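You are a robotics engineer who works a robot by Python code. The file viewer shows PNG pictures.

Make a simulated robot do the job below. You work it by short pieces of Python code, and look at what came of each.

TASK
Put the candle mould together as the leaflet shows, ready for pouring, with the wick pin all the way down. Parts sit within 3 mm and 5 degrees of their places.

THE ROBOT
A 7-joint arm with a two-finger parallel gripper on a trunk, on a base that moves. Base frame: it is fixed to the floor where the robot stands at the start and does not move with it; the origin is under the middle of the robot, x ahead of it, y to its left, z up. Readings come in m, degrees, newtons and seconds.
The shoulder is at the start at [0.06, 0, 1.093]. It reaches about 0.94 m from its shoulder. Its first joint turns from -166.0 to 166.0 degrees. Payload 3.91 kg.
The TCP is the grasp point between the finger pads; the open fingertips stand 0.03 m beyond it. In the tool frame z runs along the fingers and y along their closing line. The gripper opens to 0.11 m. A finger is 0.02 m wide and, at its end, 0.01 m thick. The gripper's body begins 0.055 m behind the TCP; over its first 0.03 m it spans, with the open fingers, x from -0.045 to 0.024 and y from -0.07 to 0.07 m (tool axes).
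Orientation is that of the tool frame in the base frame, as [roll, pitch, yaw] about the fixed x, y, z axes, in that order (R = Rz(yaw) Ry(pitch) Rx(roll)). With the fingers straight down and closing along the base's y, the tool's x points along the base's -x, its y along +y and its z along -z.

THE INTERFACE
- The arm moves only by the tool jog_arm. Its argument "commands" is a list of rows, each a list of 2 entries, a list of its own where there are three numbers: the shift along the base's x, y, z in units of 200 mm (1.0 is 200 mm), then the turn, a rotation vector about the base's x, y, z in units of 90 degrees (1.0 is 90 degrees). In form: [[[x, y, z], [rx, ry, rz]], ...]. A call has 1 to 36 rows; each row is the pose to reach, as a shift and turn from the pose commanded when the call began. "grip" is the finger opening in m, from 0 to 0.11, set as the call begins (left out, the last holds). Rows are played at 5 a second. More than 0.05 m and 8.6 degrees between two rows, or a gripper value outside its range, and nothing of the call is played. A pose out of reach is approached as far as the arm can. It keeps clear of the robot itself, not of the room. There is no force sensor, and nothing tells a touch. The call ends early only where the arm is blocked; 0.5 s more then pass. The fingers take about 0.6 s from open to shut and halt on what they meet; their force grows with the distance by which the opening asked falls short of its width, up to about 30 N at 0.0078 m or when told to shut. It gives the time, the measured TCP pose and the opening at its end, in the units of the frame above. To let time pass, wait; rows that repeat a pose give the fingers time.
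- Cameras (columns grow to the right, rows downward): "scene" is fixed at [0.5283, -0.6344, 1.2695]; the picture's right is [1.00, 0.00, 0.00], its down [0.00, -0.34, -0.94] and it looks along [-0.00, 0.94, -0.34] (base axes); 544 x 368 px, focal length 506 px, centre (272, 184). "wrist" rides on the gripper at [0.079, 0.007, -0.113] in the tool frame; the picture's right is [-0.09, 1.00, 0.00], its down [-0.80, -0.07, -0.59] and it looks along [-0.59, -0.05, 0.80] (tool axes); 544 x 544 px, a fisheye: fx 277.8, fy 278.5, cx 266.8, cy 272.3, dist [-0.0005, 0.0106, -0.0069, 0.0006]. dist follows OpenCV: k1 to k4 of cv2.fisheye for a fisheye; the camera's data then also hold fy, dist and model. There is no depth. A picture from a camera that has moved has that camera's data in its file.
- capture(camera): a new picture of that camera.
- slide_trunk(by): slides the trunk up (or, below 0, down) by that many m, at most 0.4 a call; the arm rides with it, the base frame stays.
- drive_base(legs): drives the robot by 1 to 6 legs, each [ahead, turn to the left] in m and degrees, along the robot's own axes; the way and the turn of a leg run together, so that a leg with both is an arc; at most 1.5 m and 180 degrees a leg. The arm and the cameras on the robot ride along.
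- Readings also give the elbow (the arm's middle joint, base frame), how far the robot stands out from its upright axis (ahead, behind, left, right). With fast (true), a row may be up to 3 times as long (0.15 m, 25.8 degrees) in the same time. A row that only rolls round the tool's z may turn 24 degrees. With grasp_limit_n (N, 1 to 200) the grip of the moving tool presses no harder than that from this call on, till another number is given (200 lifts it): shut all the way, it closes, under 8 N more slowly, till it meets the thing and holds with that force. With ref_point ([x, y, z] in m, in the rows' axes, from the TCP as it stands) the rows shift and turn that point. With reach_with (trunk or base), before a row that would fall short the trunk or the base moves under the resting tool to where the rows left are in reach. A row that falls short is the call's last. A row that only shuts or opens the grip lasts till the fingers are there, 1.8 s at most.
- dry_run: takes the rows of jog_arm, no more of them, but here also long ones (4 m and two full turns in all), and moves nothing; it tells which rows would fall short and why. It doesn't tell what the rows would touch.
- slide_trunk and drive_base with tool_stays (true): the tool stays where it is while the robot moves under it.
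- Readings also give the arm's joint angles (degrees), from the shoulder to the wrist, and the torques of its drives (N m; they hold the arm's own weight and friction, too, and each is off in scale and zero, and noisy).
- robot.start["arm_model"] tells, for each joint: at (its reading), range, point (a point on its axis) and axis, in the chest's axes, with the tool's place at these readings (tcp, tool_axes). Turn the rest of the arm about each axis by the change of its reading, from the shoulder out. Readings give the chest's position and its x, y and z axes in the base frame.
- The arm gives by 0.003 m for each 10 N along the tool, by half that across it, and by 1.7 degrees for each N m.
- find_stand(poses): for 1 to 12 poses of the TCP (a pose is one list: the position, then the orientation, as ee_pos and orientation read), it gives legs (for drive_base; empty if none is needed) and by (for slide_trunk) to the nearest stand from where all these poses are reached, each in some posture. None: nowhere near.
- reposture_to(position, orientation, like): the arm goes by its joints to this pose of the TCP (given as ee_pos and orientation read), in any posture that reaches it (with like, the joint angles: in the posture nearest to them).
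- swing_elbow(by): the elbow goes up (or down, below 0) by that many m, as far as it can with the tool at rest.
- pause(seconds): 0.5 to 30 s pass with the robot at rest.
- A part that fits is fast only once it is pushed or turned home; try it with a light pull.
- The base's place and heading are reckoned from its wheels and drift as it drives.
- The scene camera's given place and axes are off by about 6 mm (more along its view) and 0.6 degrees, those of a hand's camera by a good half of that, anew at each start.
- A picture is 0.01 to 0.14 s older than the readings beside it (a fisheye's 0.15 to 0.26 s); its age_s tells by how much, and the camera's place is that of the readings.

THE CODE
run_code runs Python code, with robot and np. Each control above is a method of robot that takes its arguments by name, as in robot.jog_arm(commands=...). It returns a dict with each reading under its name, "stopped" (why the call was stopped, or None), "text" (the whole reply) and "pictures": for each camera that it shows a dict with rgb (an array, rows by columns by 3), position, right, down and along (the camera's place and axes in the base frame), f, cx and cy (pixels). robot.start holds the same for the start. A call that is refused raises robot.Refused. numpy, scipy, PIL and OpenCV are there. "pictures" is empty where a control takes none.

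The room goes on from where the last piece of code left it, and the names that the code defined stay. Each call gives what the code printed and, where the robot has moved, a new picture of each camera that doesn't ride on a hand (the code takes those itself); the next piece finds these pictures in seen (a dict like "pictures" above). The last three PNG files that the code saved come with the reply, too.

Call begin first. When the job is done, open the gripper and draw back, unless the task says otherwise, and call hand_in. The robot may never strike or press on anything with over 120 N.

Request:
begin()

```text
The code runs in /workdir/runs/start0.
time_s: 0.0
ee_pos: [0.3353, -0.1401, 1.1281]
orientation: [-180.0, 0.0, 180.0]
opening: 0.1103
joint angles: [-12.2, -9.7, -35.1, 127.5, -6.4, 60.6, -19.4]
joint torques: [-0.09, -4.3, 0.54, -7.59, -0.04, 0.02, 0.02]
elbow: [0.0306, -0.0281, 1.4718]
trunk travel left (down, up): [-0.538, 0.072]
robot x, y, heading: [0.0007, -0.0026, 0.2]
stands out: [0.388, 0.25, 0.258, 0.258]
chest position: [-0.0004, -0.0009, 1.0921]
chest axes: [[1.0, 0.0, 0.0], [0.0, 1.0, 0.0], [0.0, 0.0, 1.0]]
at 0 s; pictures: scene
```

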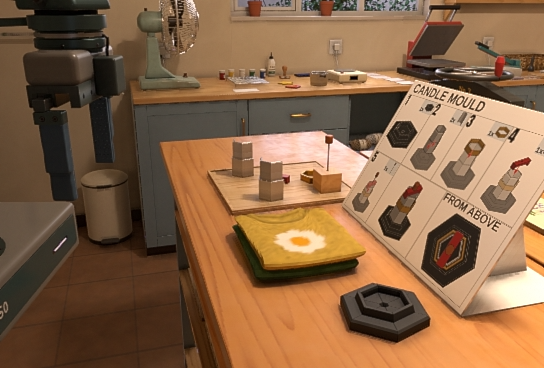

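```python
from PIL import Image
import cv2, json
print({k:(v if k!='pictures' else list(v.keys())) for k,v in robot.start.items()})
p=robot.start['pictures']['scene']
print({k:v for k,v in p.items() if k!='rgb'})
Image.fromarray(p['rgb']).resize((544*3,368*3),Image.LANCZOS).save('s.png')
r=robot.capture(camera='wrist')
w=r['pictures']['wrist']
print({k:v for k,v in w.items() if k!='rgb'})
Image.fromarray(w['rgb']).resize((1088,1088),Image.LANCZOS).save('w.png')
```

```text
{'stopped': None, 'text': 'time_s: 0.0\nee_pos: [0.3353, -0.1401, 1.1281]\norientation: [-180.0, 0.0, 180.0]\nopening: 0.1103\njoint angles: [-12.2, -9.7, -35.1, 127.5, -6.4, 60.6, -19.4]\njoint torques: [-0.09, -4.3, 0.54, -7.59, -0.04, 0.02, 0.02]\nelbow: [0.0306, -0.0281, 1.4718]\ntrunk travel left (down, up): [-0.538, 0.072]\nrobot x, y, heading: [0.0007, -0.0026, 0.2]\nstands out: [0.388, 0.25, 0.258, 0.258]\nchest position: [-0.0004, -0.0009, 1.0921]\nchest axes: [[1.0, 0.0, 0.0], [0.0, 1.0, 0.0], [0.0, 0.0, 1.0]]', 'time_s': 0.0, 'ee_pos': [0.3353, -0.1401, 1.1281], 'orientation': [-180.0, 0.0, 180.0], 'opening': 0.1103, 'joint angles': [-12.2, -9.7, -35.1, 127.5, -6.4, 60.6, -19.4], 'joint torques': [-0.09, -4.3, 0.54, -7.59, -0.04, 0.02, 0.02], 'elbow': [0.0306, -0.0281, 1.4718], 'trunk travel left (down, up)': [-0.538, 0.072], 'robot x, y, heading': [0.0007, -0.0026, 0.2], 'stands out': [0.388, 0.25, 0.258, 0.258], 'chest position': [-0.0004, -0.0009, 1.0921], 'chest axes': [[1.0, 0.0, 0.0], [0.0, 1.0, 0.0], [0.0, 0.0, 1.0]], 'pictures': ['scene', 'wrist'], 'arm_model': {'at': [-12.22, -9.68, -35.12, 127.51, -6.37, 60.58, -19.37], 'range': [[-164.0, 164.0], [-84.0, 118.0], [-147.0, 147.0], [2.0, 147.0], [-164.0, 164.0], [-115.0, 115.0], [-172.0, 172.0]], 'point': [[0.06, 0.0, -0.16], [0.06,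 0.0, 0.0], [0.0413, -0.0041, 0.1124], [0.0319, -0.0284, 0.3798], [0.14, -0.0708, 0.3575], [0.3355, -0.1396, 0.2407], [0.3355, -0.1396, 0.1707]], 'axis': [[0.0, 0.0, -1.0], [-0.2116, 0.9774, 0.0], [-0.1644, -0.0356, 0.9857], [0.3811, 0.9194, 0.0968], [0.8218, -0.289, -0.4911], [0.3318, 0.9434, 0.0001], [0.0001, 0.0001, -1.0]], 'slides': [False, False, False, False, False, False, False], 'tcp': [0.3356, -0.1396, 0.0357], 'tool_axes': [[-1.0, 0.0001, -0.0001], [0.0001, 1.0, 0.0001], [0.0001, 0.0001, -1.0]]}}
{'position': array([ 0.5283, -0.6344,  1.2695]), 'right': array([1.e+00, 3.e-04, 0.e+00]), 'down': array([ 1.000e-04, -3.373e-01, -9.414e-01]), 'along': array([-2.000e-04,  9.414e-01, -3.373e-01]), 'f': 505.5, 'cx': 272.0, 'cy': 184.0, 'age_s': 0.091}
{'position': array([ 0.2574, -0.1324,  1.2406]), 'right': array([8.850e-02, 9.961e-01, 9.000e-04]), 'down': array([ 0.8016, -0.0718,  0.5935]), 'along': array([ 0.5912, -0.0519, -0.8048]), 'f': 277.8, 'cx': 266.8, 'cy': 272.3, 'fy': 278.5, 'dist': array([-0.0005,  0.0106, -0.0069,  0.0006]), 'model': 'fisheye', 'age_s': 0.198}
at 0 s; pictures: s.png, w.png
```

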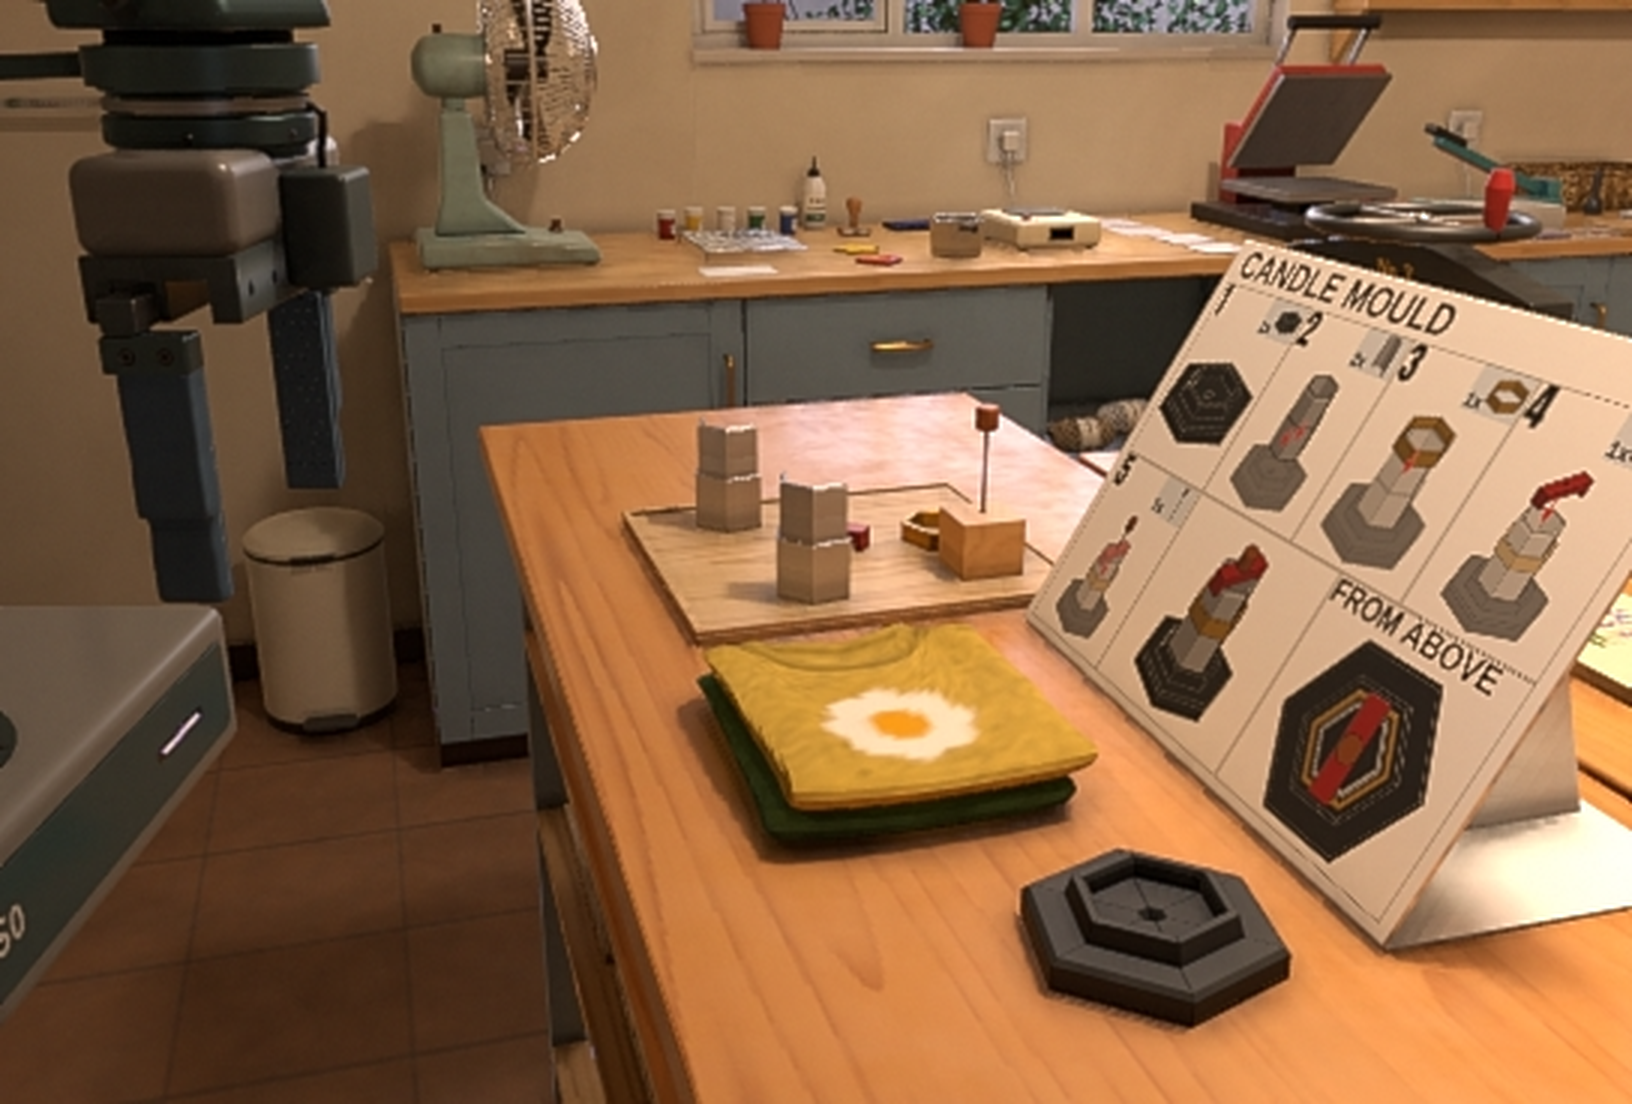

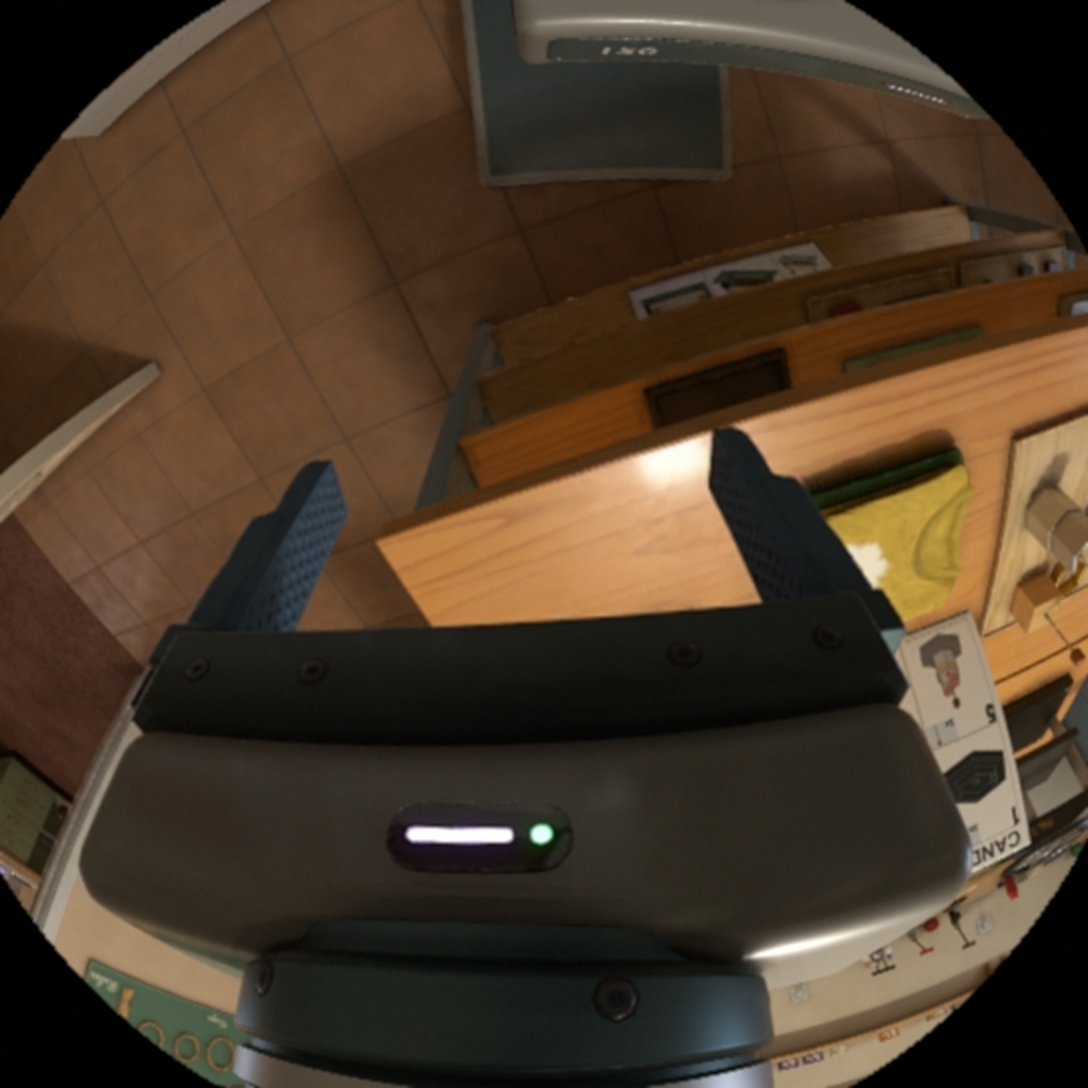

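```python
import time
from scipy.spatial.transform import Rotation as Rot
from scipy.optimize import least_squares
np.set_printoptions(precision=4,suppress=True,linewidth=150)
def ray(c,u,v):
    if c.get('model')=='fisheye':
        x=(u-c['cx'])/c['f']; y=(v-c['cy'])/c['fy']
        td=np.hypot(x,y); k=c['dist']; t=td
        for _ in range(20):
            t=td/(1+k[0]*t**2+k[1]*t**4+k[2]*t**6+k[3]*t**8)
        s=np.sin(t)/max(td,1e-9)
        d=np.array([x*s,y*s,np.cos(t)])
    else:
        d=np.array([(u-c['cx'])/c['f'],(v-c['cy'])/c['f'],1.]); d/=np.linalg.norm(d)
    return np.array(c['position']), d[0]*np.array(c['right'])+d[1]*np.array(c['down'])+d[2]*np.array(c['along'])
def proj(c,P):
    P=np.asarray(P,float); D=P-np.array(c['position'])
    x=D@np.array(c['right']); y=D@np.array(c['down']); z=D@np.array(c['along'])
    if c.get('model')=='fisheye':
        r=np.hypot(x,y); t=np.arctan2(r,z); k=c['dist']
        td=t*(1+k[0]*t**2+k[1]*t**4+k[2]*t**6+k[3]*t**8)
        s=td/np.maximum(r,1e-12)
        return np.stack([c['cx']+c['f']*x*s,c['cy']+c['fy']*y*s],-1)
    return np.stack([c['cx']+c['f']*x/z,c['cy']+c['f']*y/z],-1)
def onz(c,u,v,z):
    o,d=ray(c,u,v); return o+d*(z-o[2])/d[2]
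def tri(obs):
    A=np.zeros((3,3)); b=np.zeros(3)
    for c,u,v in obs:
        o,d=ray(c,u,v); M=np.eye(3)-np.outer(d,d); A+=M; b+=M@o
    P=np.linalg.solve(A,b)
    return P,[np.round(proj(c,P)-[u,v],1).tolist() for c,u,v in obs]
S0=robot.start['pictures']['scene']; W0=w
print(tri([(S0,697/3,643/3),(W0,1012/2,436/2)]))
print(tri([(S0,1028/3,622/3),(W0,972/2,612/2)]))
print(tri([(S0,987/3,417/3),(W0,1077/2,656/2)]))
```

```text
(array([0.4468, 0.3166, 0.8627]), [[-0.1, 0.1], [0.1, 0.1]])
(array([0.6799, 0.3635, 0.8626]), [[0.7, -1.5], [-0.7, -1.2]])
(array([0.654 , 0.4502, 0.987 ]), [[0.1, -0.2], [-0.1, -0.1]])
at 0 s; pictures: none, as the robot has not moved
```

```python
for n,(u,v,z) in dict(base=(1152,912,0.87),leafL=(1028,622,0.86),leafR=(1385,948,0.86),h1=(728,525,0.868),h2=(813,595,0.868),block=(980,565,0.868),ring=(925,540,0.868),red=(858,545,0.868),tabc=(480,428,0.855),tabc2=(970,394,0.855),tabe=(690,1100,0.855),sh1=(700,680,0.86),sh2=(780,840,0.86),sh3=(1075,800,0.86)).items():
    print(n,onz(S0,u/3,v/3,z))
print(onz(W0,378/2,541/2,0.855))
print(tri([(S0,1243/3,243/3),(W0,1030/2,846/2)]))
```

```text
base [ 0.686  -0.0207  0.87  ]
leafL [0.6784 0.3614 0.86  ]
leafR [ 0.7917 -0.0351  0.86  ]
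h1 [0.4554 0.5523 0.868 ]
h2 [0.5259 0.3935 0.868 ]
block [0.6538 0.4567 0.868 ]
ring [0.6155 0.5148 0.868 ]
red [0.5615 0.5027 0.868 ]
tabc [0.1752 0.9083 0.855 ]
tabc2 [0.7039 1.0577 0.855 ]
tabe [ 0.4774 -0.133   0.855 ]
sh1 [0.453  0.2626 0.86  ]
sh2 [0.5093 0.0617 0.86  ]
sh3 [0.6705 0.1044 0.86  ]
[ 0.5245 -0.2935  0.855 ]
(array([0.8131, 0.3877, 1.1272]), [[0.3, -2.4], [-0.8, -1.7]])
at 0 s; pictures: none, as the robot has not moved
```

```python
CAMT=np.array([0.079,0.007,-0.113])
st={'r':robot.start}
def Rof(r): return Rot.from_euler('xyz',r['orientation'],degrees=True)
def cur(): return np.array(st['r']['ee_pos']),Rof(st['r'])
cmd={'p':np.array(robot.start['ee_pos']),'R':Rof(robot.start)}
def brief(r):
    print('t',r['time_s'],'pos',r['ee_pos'],'ori',r['orientation'],'open',r['opening'],'stopped',r['stopped'],'\n  q',r['joint angles'],'tau',r['joint torques'])
def rows_to(ways,step=0.04,astep=7.5):
    p0,R0=cmd['p'],cmd['R']; rows=[]; pa,Ra=p0,R0
    for p,R in ways:
        p=np.asarray(p,float)
        dr=(R*Ra.inv()).as_rotvec()
        n=max(1,int(np.ceil(np.linalg.norm(p-pa)/step)),int(np.ceil(np.degrees(np.linalg.norm(dr))/astep)))
        for i in range(1,n+1):
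            pi=pa+(p-pa)*i/n; Ri=Rot.from_rotvec(dr*i/n)*Ra
            rows.append((pi,Ri))
        pa,Ra=p,R
    return rows
def enc(rows):
    return [[((p-cmd['p'])/0.2).tolist(),((R*cmd['R'].inv()).as_rotvec()/(np.pi/2)).tolist()] for p,R in rows]
def go(p=None,R=None,step=0.04,astep=7.5,hold=0,via=(),quiet=False,**kw):
    if p is None: p=cmd['p']
    if R is None: R=cmd['R']
    rows=rows_to(list(via)+[(p,R)],step,astep); rows+= [rows[-1]]*hold
    while rows:
        ch=rows[:36]; rows=rows[36:]
        r=robot.jog_arm(commands=enc(ch),**kw); st['r']=r
        cmd['p'],cmd['R']=ch[-1]
        if r['stopped']:
            print('STOPPED',r['text']); cmd['p'],cmd['R']=cur(); break
    if not quiet: brief(r)
    return r
def dry(p,R,via=()):
    r=robot.dry_run(commands=enc([(np.asarray(a,float),b) for a,b in list(via)+[(p,R)]])); print(r['text'])
def Rtool(z,x):
    z=np.asarray(z,float); z=z/np.linalg.norm(z); x=np.asarray(x,float); x=x-z*(x@z); x/=np.linalg.norm(x)
    return Rot.from_matrix(np.stack([x,np.cross(z,x),z],1))
pics={}
def snap(name,cam='wrist'):
    r=robot.capture(camera=cam); c=dict(r['pictures'][cam]); c['tp']=np.array(r.get('ee_pos',st['r']['ee_pos'])); c['tR']=Rof(r if 'orientation' in r else st['r']); c['open']=r.get('opening'); pics[name]=c; return c
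def show(c,fn,box=None,s=2,rot=False):
    im=Image.fromarray(c['rgb'])
    if box: im=im.crop(box)
    im=im.resize((int(im.width*s),int(im.height*s)),Image.BICUBIC)
    if rot: im=im.rotate(180)
    im.save(fn)
def rect(c,target,up,f=900,size=(1200,1000)):
    o=np.array(c['position']); a=np.asarray(target,float)-o; a/=np.linalg.norm(a)
    d=-np.asarray(up,float); d-=a*(d@a); d/=np.linalg.norm(d); rr=np.cross(d,a)
    U,V=np.meshgrid(np.arange(size[0]),np.arange(size[1]))
    P=o+a+((U-size[0]/2)/f)[...,None]*rr+((V-size[1]/2)/f)[...,None]*d
    m=proj(c,P).astype(np.float32)
    return dict(rgb=cv2.remap(c['rgb'],m[...,0],m[...,1],cv2.INTER_CUBIC),position=o,right=rr,down=d,along=a,f=f,cx=size[0]/2,cy=size[1]/2)
h=np.array([0.96,0.275,0]); a=np.radians(45)
R1=Rtool(h*np.cos(a)+np.array([0,0,-np.sin(a)]),[0,0,-1])
p1=np.array([0.55,0.11,1.13])-R1.apply(CAMT)
print(p1); dry(p1,R1)
```

```text
[0.6824 0.1407 1.1059]
every row is in reach
at 0 s; pictures: scene
```

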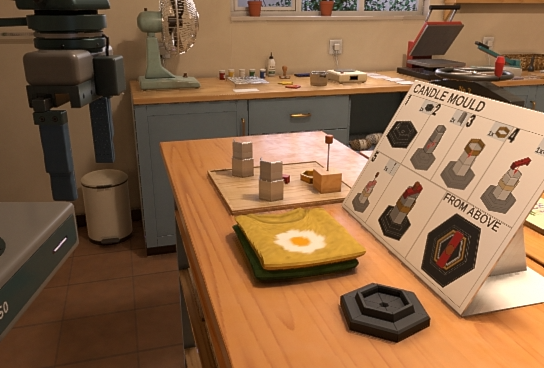

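```python
go(p1,R1)
c=snap('leaf1'); show(c,'w.png',rot=True)
show(rect(c,[0.80,0.17,0.99],[0,0,1],f=800,size=(1400,1000)),'r.png',s=1)
```

```text
t 3.0 pos [0.6825, 0.144, 1.1054] ori [179.7, 45.0, -164.5] open 0.1103 stopped None 
  q [-17.6, 24.1, -7.1, 101.9, 31.0, 10.7, -31.6] tau [0.32, -17.59, -0.57, -7.74, 0.16, -0.7, 0.0]
at 3 s; pictures: scene, w.png, r.png
```

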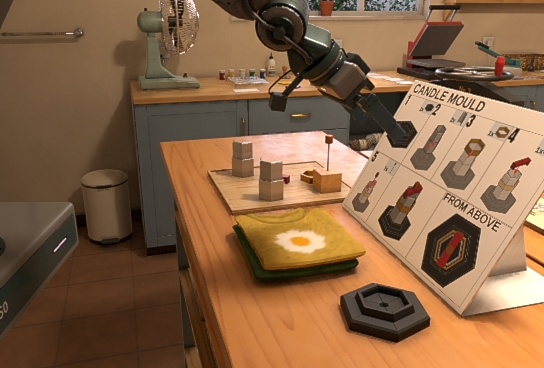

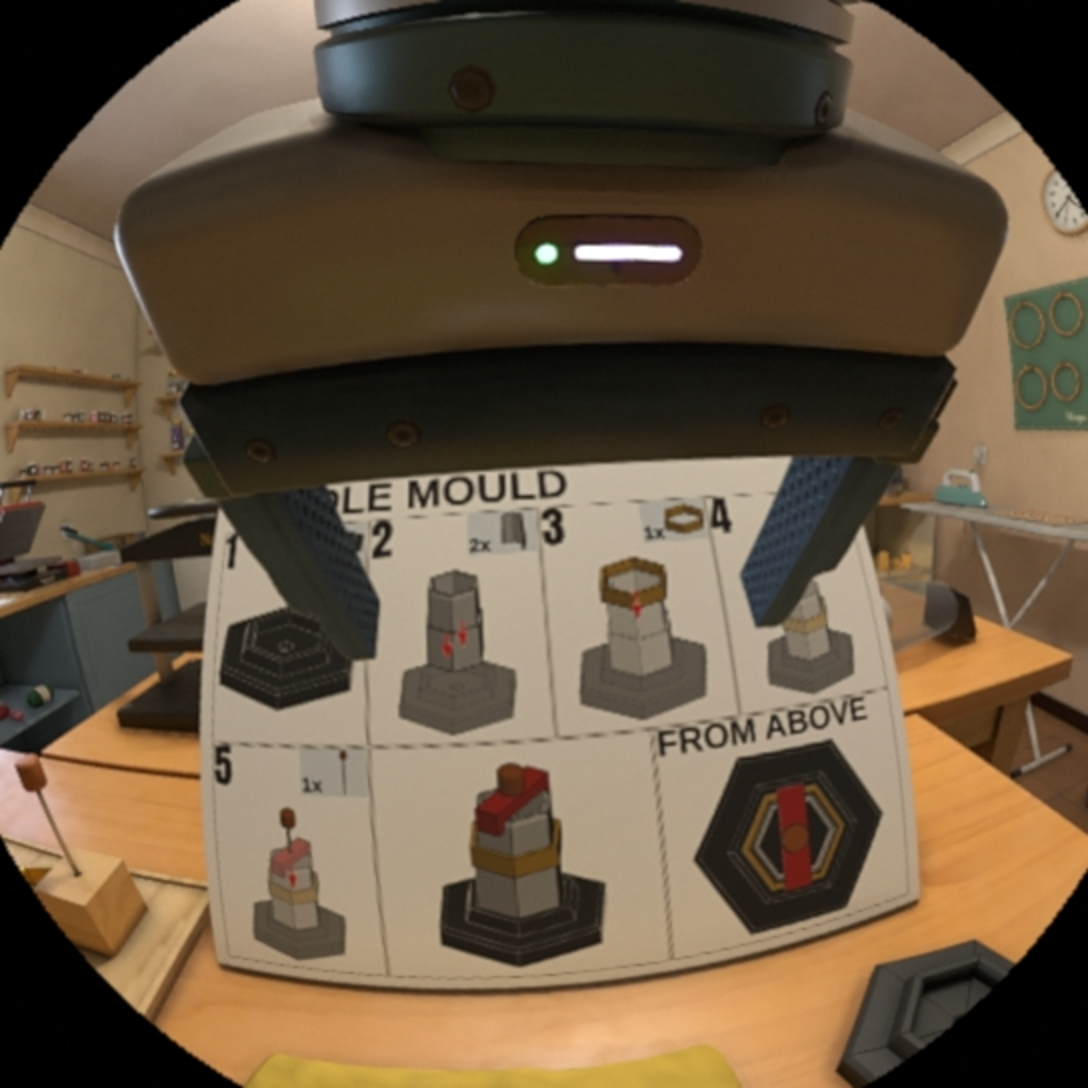

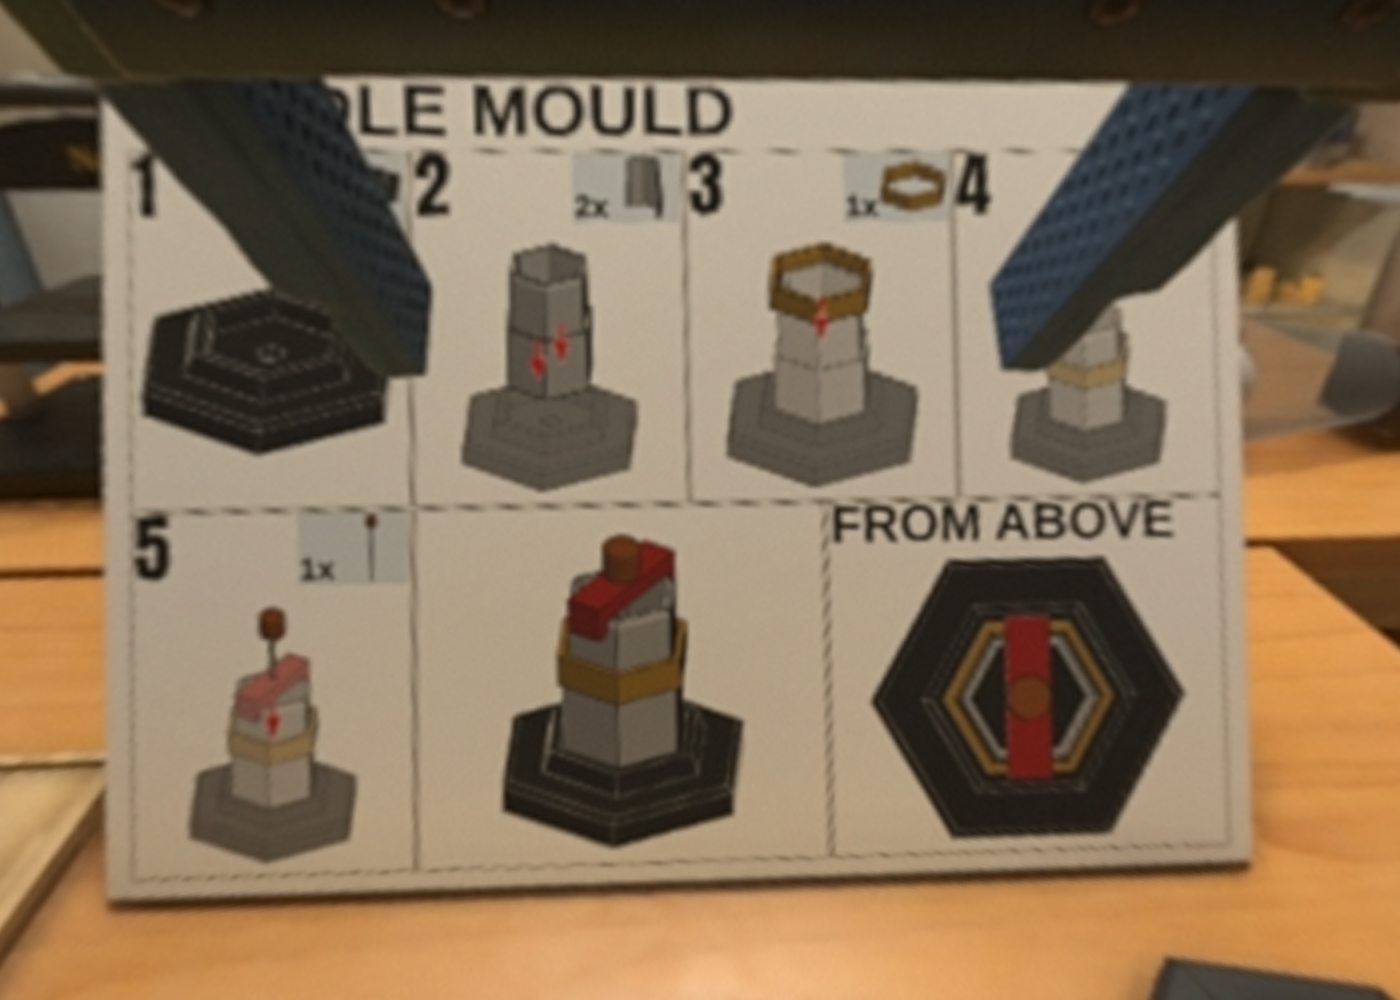

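```python
c=pics['leaf1']
# leaflet corners
def px2(u,v): return (544-u/2,544-v/2)
for nm,(s,wp) in dict(BL=((1028,622),(218,966)),BR=((1385,948),(918,900))).items():
    print(nm,tri([(S0,s[0]/3,s[1]/3),(c,*px2(*wp))]))
n=np.array([-0.855,-0.245,0.456]); n/=np.linalg.norm(n)
ex=np.array([0.275,-0.96,0]); ey=np.cross(n,ex); print(ey)
BL=np.array([0.678,0.361,0.86])
def leafpt(a,b): return BL+ex*a+ey*b
def look(T,dist,R):
    d=R.apply([-0.25,0,0.968]); return T-d*dist-R.apply(CAMT)
T=leafpt(0.32,0.21); p=look(T,0.2,R1); print(p,(p+R1.apply([0,0,0.03])-BL)@n, (p+R1.apply([-0.045,0,-0.055])-BL)@n)
go(p,R1,hold=2); c=snap('leaf2'); show(rect(c,T,[0,0,1],f=1000,size=(1400,1000)),'r1.png',s=1)
T=leafpt(0.26,0.08); p=look(T,0.2,R1); print(p)
go(p,R1,hold=2); c=snap('leaf3'); show(rect(c,T,[0,0,1],f=1000,size=(1400,1000)),'r2.png',s=1)
T=leafpt(0.15,0.21); p=look(T,0.2,R1); print(p)
go(p,R1,hold=2); c=snap('leaf4'); show(rect(c,T,[0,0,1],f=1000,size=(1400,1000)),'r3.png',s=1)
print(st['r']['text'])
```

```text
BL (array([0.6811, 0.3662, 0.8591]), [[1.0, -0.5], [0.5, -1.5]])
BR (array([ 0.7897, -0.0424,  0.8662]), [[1.1, -0.7], [-0.1, -1.3]])
[0.438  0.1255 0.8886]
[0.8249 0.0634 1.1241] 0.03926517629051201 0.10632493097947976
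t 4.6 pos [0.8256, 0.063, 1.1244] ori [179.5, 44.9, -164.5] open 0.1103 stopped None 
  q [-7.2, 42.6, -9.2, 66.7, 32.0, 30.1, -34.8] tau [-0.41, -24.18, -0.34, -8.51, 0.3, -0.74, -0.05]
[0.7514 0.1047 1.0086]
t 5.9 pos [0.7496, 0.1057, 1.0089] ori [179.7, 45.1, -164.6] open 0.1103 stopped None 
  q [-0.9, 39.8, 8.4, 93.0, 36.9, 3.7, -46.4] tau [-0.45, -21.13, 0.78, -7.87, -0.07, -0.5, 0.02]
[0.7781 0.2266 1.1241]
t 7.5 pos [0.7773, 0.2292, 1.1238] ori [179.7, 44.9, -164.5] open 0.1103 stopped None 
  q [-32.2, 41.1, -24.2, 72.7, 30.5, 25.7, -18.1] tau [0.07, -22.84, -2.42, -8.3, 0.16, -0.77, 0.0]
time_s: 7.5
ee_pos: [0.7773, 0.2292, 1.1238]
orientation: [179.7, 44.9, -164.5]
opening: 0.1103
joint angles: [-32.2, 41.1, -24.2, 72.7, 30.5, 25.7, -18.1]
joint torques: [0.07, -22.84, -2.42, -8.3, 0.16, -0.77, 0.0]
elbow: [0.3038, 0.1364, 1.3555]
joints allow a turn about the tool's z of: [210.0, -210.0]
trunk travel left (down, up): [-0.538, 0.072]
robot x, y, heading: [0.0007, -0.0026, 0.2]
stands out: [0.821, 0.25, 0.3, 0.258]
chest position: [-0.0003, -0.001, 1.0921]
chest axes: [[1.0, 0.0001, -0.0001], [-0.0001, 1.0, 0.0001], [0.0001, -0.0001, 1.0]]
at 7 s; pictures: scene, r1.png, r2.png, r3.png
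```

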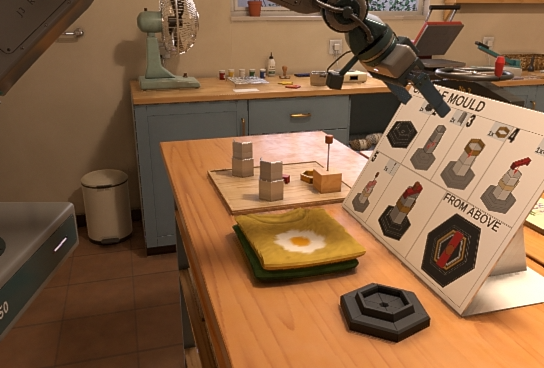

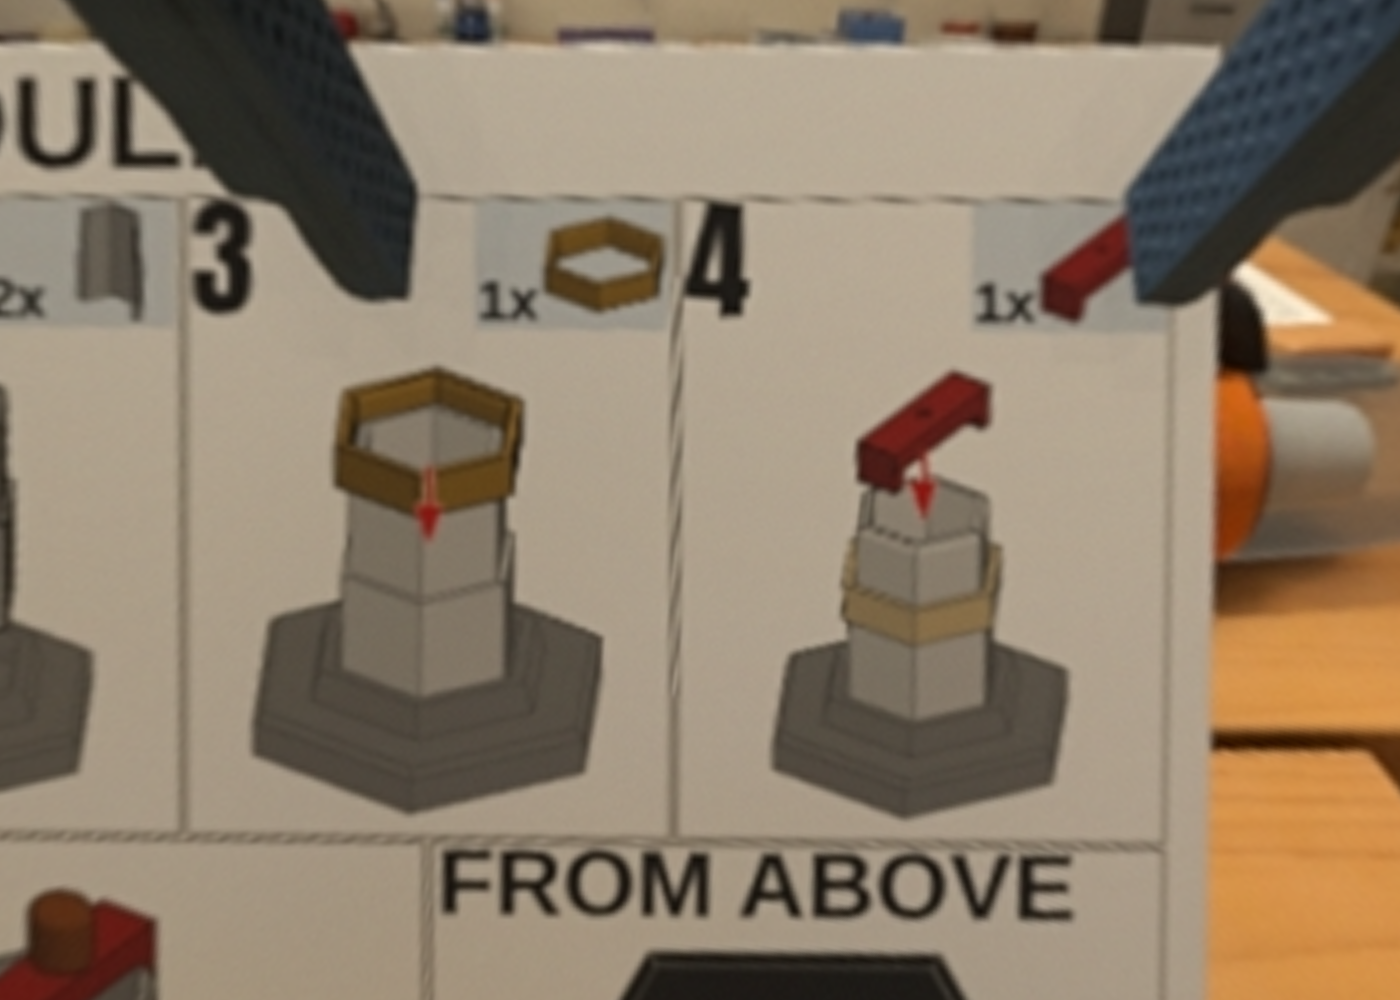

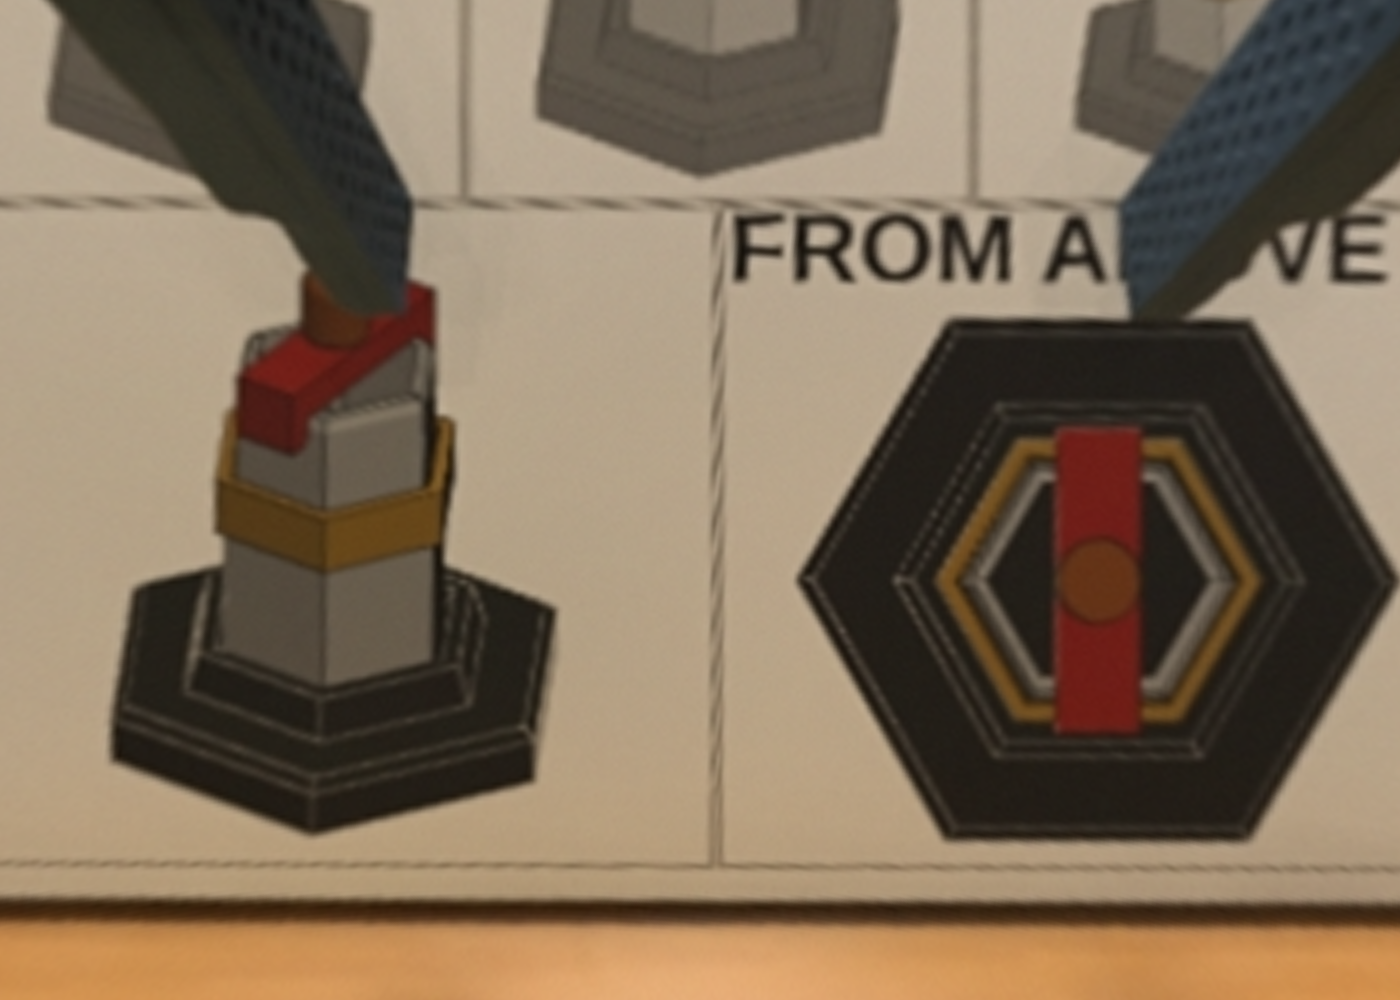

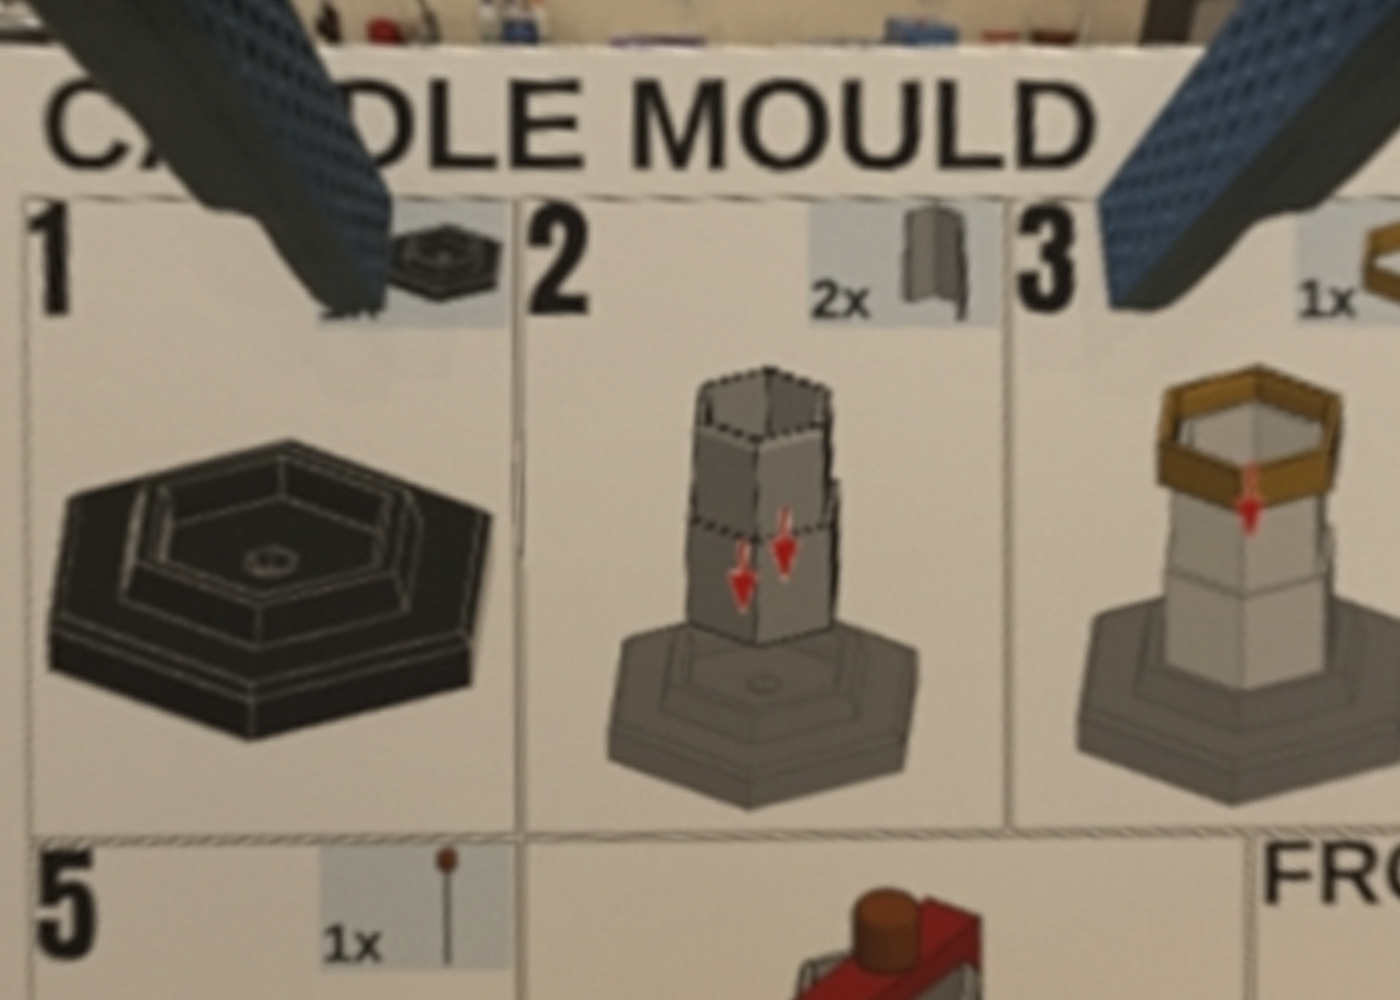

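```python
def Rdown(yaw,tilt=0):
    # yaw: heading (deg) of the direction in which the camera looks (tool -x); tilt: fingers lean towards that heading
    h=np.array([np.cos(np.radians(yaw)),np.sin(np.radians(yaw)),0]); t=np.radians(tilt)
    return Rtool(h*np.sin(t)+np.array([0,0,-np.cos(t)]),-h*np.cos(t)+np.array([0,0,-np.sin(t)]))
go([0.55,0.47,1.07],Rdown(16),via=[([0.62,0.22,1.15],R1)],hold=3)
c=snap('t1'); show(c,'w.png',rot=True)
show(rect(c,[0.55,0.48,0.87],[0.96,0.275,0],f=900,size=(1400,1000)),'r.png',s=1)
```

```text
t 10.7 pos [0.55, 0.472, 1.0705] ori [-179.8, 0.1, -164.0] open 0.1103 stopped None 
  q [-55.3, 56.2, -31.3, 44.7, 25.6, 84.1, 17.7] tau [-0.1, -25.27, -2.97, -7.12, 0.01, -0.07, -0.03]
at 11 s; pictures: scene, w.png, r.png
```

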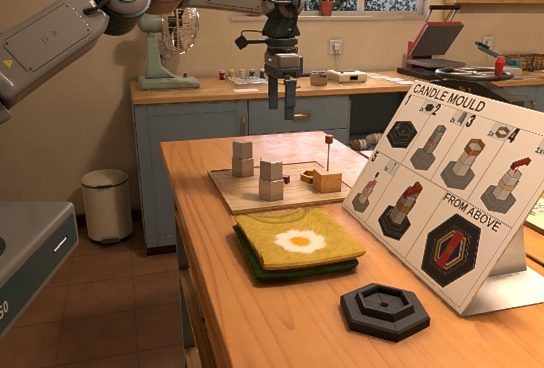

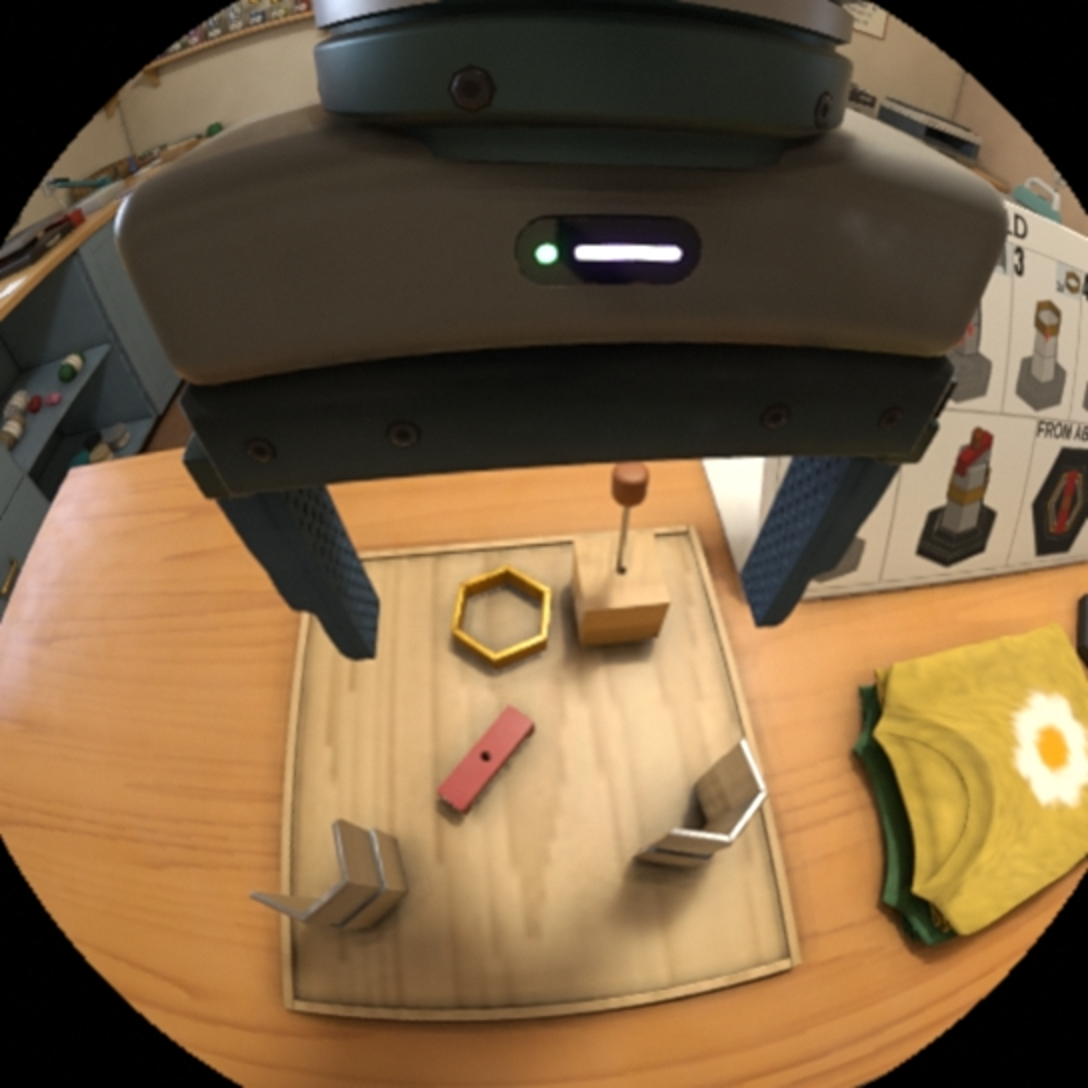

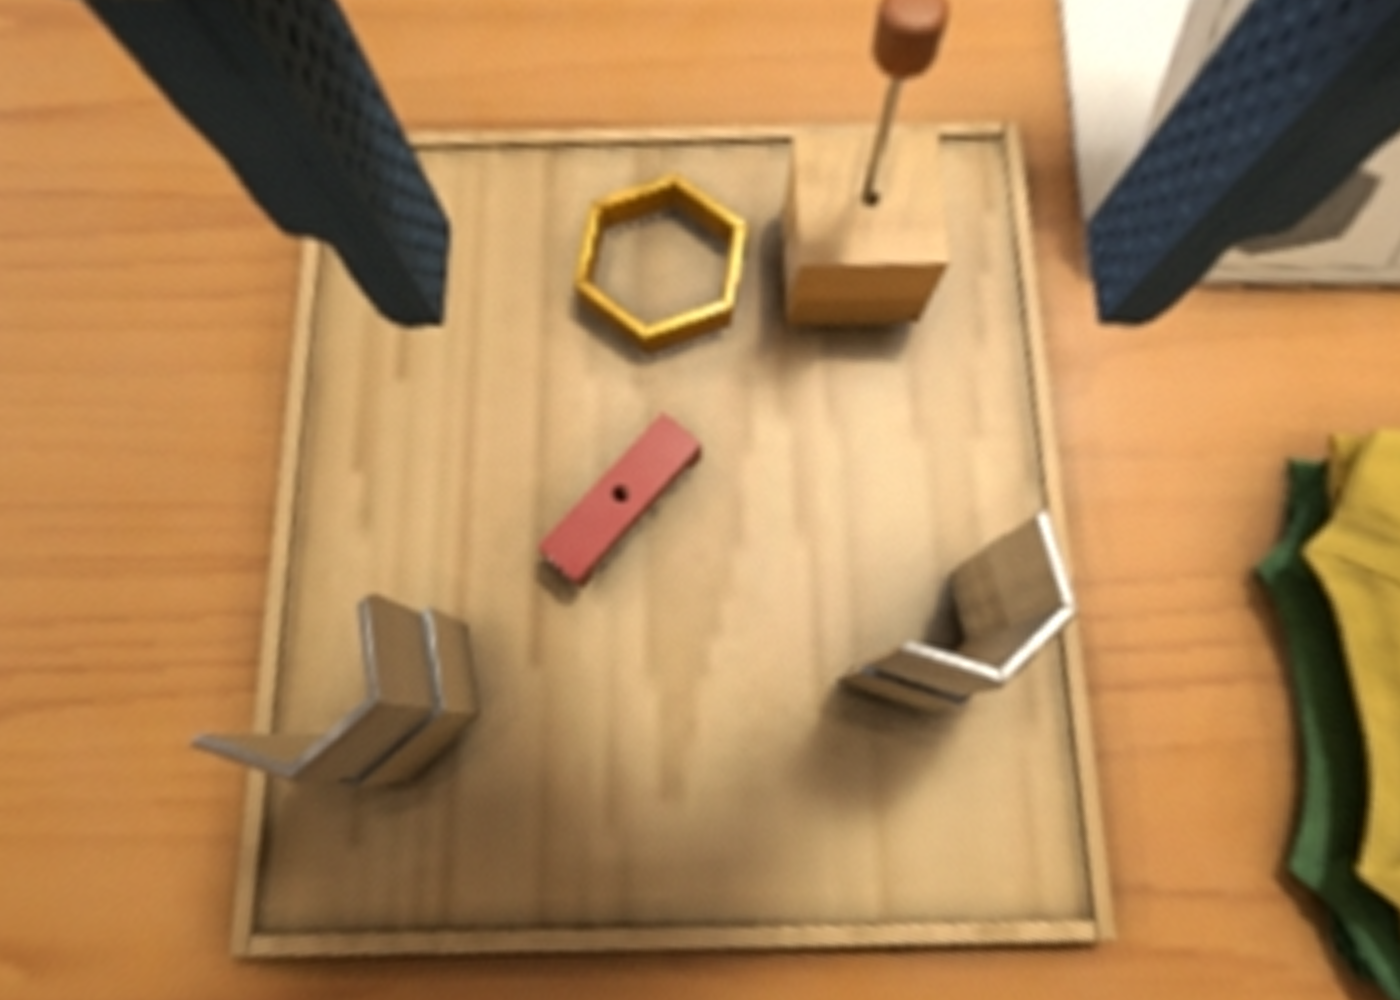

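```python
go([0.36,0.08,1.15],Rdown(10),via=[([0.5,0.42,1.15],Rdown(16))])
r=robot.drive_base(legs=[[0,106],[0.10,0],[0,-90]]); st['r']=r; print(r['text'])
cmd['p'],cmd['R']=cur()
c=snap('d1'); show(c,'w.png',rot=True)
```

```text
t 13.7 pos [0.3586, 0.0825, 1.1497] ori [-179.9, 0.1, -169.8] open 0.1103 stopped None 
  q [-68.9, -13.7, -46.1, 124.9, -10.9, 65.1, 18.1] tau [0.07, -2.39, 0.98, -7.58, 0.05, 0.11, -0.01]
time_s: 23.0
ee_pos: [0.2973, 0.2715, 1.1484]
orientation: [-180.0, 0.0, -154.8]
opening: 0.1103
joint angles: [-68.6, -13.6, -45.8, 124.9, -10.9, 65.1, 18.5]
joint torques: [0.39, -2.48, 1.67, -7.41, -0.1, 0.04, 0.05]
elbow: [0.0504, 0.0436, 1.469]
trunk travel left (down, up): [-0.537, 0.073]
robot x, y, heading: [-0.0291, 0.0981, 15.6]
stands out: [0.413, 0.255, 0.258, 0.258]
chest position: [-0.0252, 0.0965, 1.0923]
chest axes: [[0.9636, 0.2673, 0.0001], [-0.2673, 0.9636, 0.0], [-0.0001, 0.0, 1.0]]
at 23 s; pictures: scene, w.png
```

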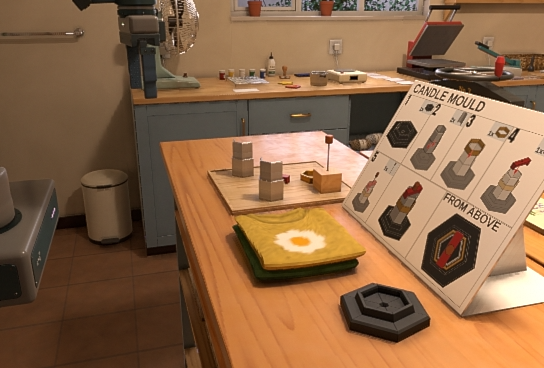

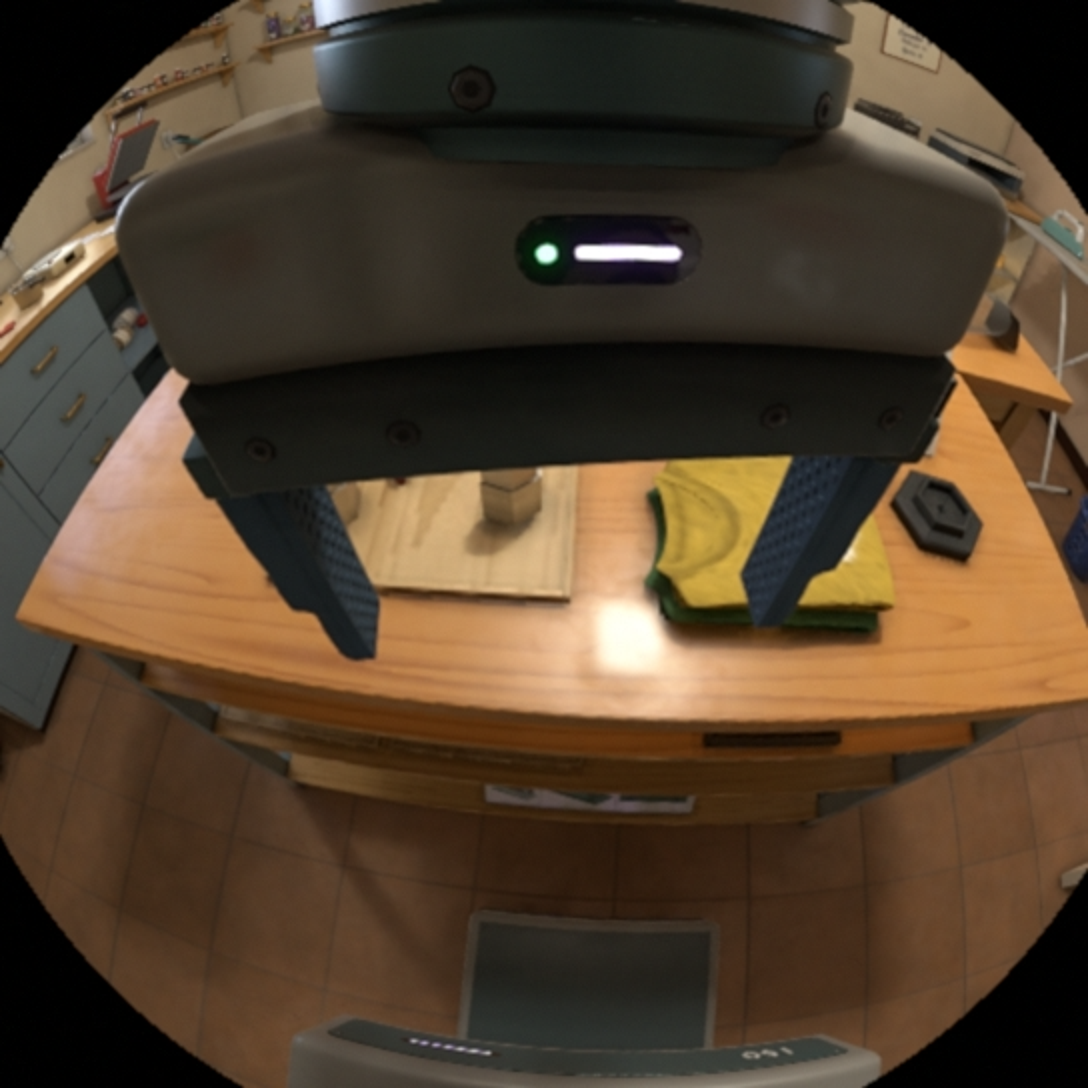

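```python
r=robot.drive_base(legs=[[0.10,0]]); st['r']=r; print(r['text'])
cmd['p'],cmd['R']=cur()
go([0.57,0.47,1.06],Rdown(16),via=[([0.52,0.44,1.12],Rdown(16))],hold=3)
r=robot.pause(seconds=1); brief(r)
c=snap('a0'); show(c,'w.png',rot=True)
print({k:v for k,v in c.items() if k!='rgb'})
```

```text
time_s: 24.4
ee_pos: [0.395, 0.2983, 1.1491]
orientation: [-179.8, 0.0, -154.6]
opening: 0.1103
joint angles: [-68.6, -13.6, -45.8, 124.9, -10.9, 65.1, 18.5]
joint torques: [-0.18, -2.0, 1.39, -7.62, 0.01, 0.03, -0.04]
elbow: [0.1468, 0.0738, 1.4668]
trunk travel left (down, up): [-0.537, 0.073]
robot x, y, heading: [0.0689, 0.1207, 15.5]
stands out: [0.414, 0.25, 0.258, 0.258]
chest position: [0.0704, 0.1237, 1.0915]
chest axes: [[0.9634, 0.2679, -0.0005], [-0.2679, 0.9634, 0.0], [0.0004, 0.0001, 1.0]]
t 26.7 pos [0.5707, 0.4693, 1.0593] ori [-179.8, -0.1, -163.9] open 0.1103 stopped None 
  q [-49.8, 37.4, -43.2, 87.8, 27.1, 65.8, 0.6] tau [-0.71, -19.29, -4.47, -6.74, -0.04, -0.1, -0.01]
t 27.7 pos [0.5705, 0.4691, 1.0596] ori [-179.8, 0.0, -163.9] open 0.1103 stopped None 
  q [-49.9, 37.4, -43.2, 87.9, 27.1, 65.8, 0.6] tau [-0.08, -18.49, -4.28, -6.98, -0.01, 0.0, 0.02]
{'position': array([0.492 , 0.4551, 1.1714]), 'right': array([-0.1928,  0.9812, -0.002 ]), 'down': array([0.7909, 0.1566, 0.5915]), 'along': array([ 0.5808,  0.1124, -0.8063]), 'f': 277.8, 'cx': 266.8, 'cy': 272.3, 'fy': 278.5, 'dist': array([-0.0005,  0.0106, -0.0069,  0.0006]), 'model': 'fisheye', 'age_s': 0.199, 'tp': array([0.5707, 0.4693, 1.0593]), 'tR': Rotation.from_matrix(array([[-0.9608, -0.2773, -0.0007],
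                            [-0.2773,  0.9608, -0.0038],
                            [ 0.0017, -0.0035, -1.    ]])), 'open': None}
at 28 s; pictures: scene, w.png
```

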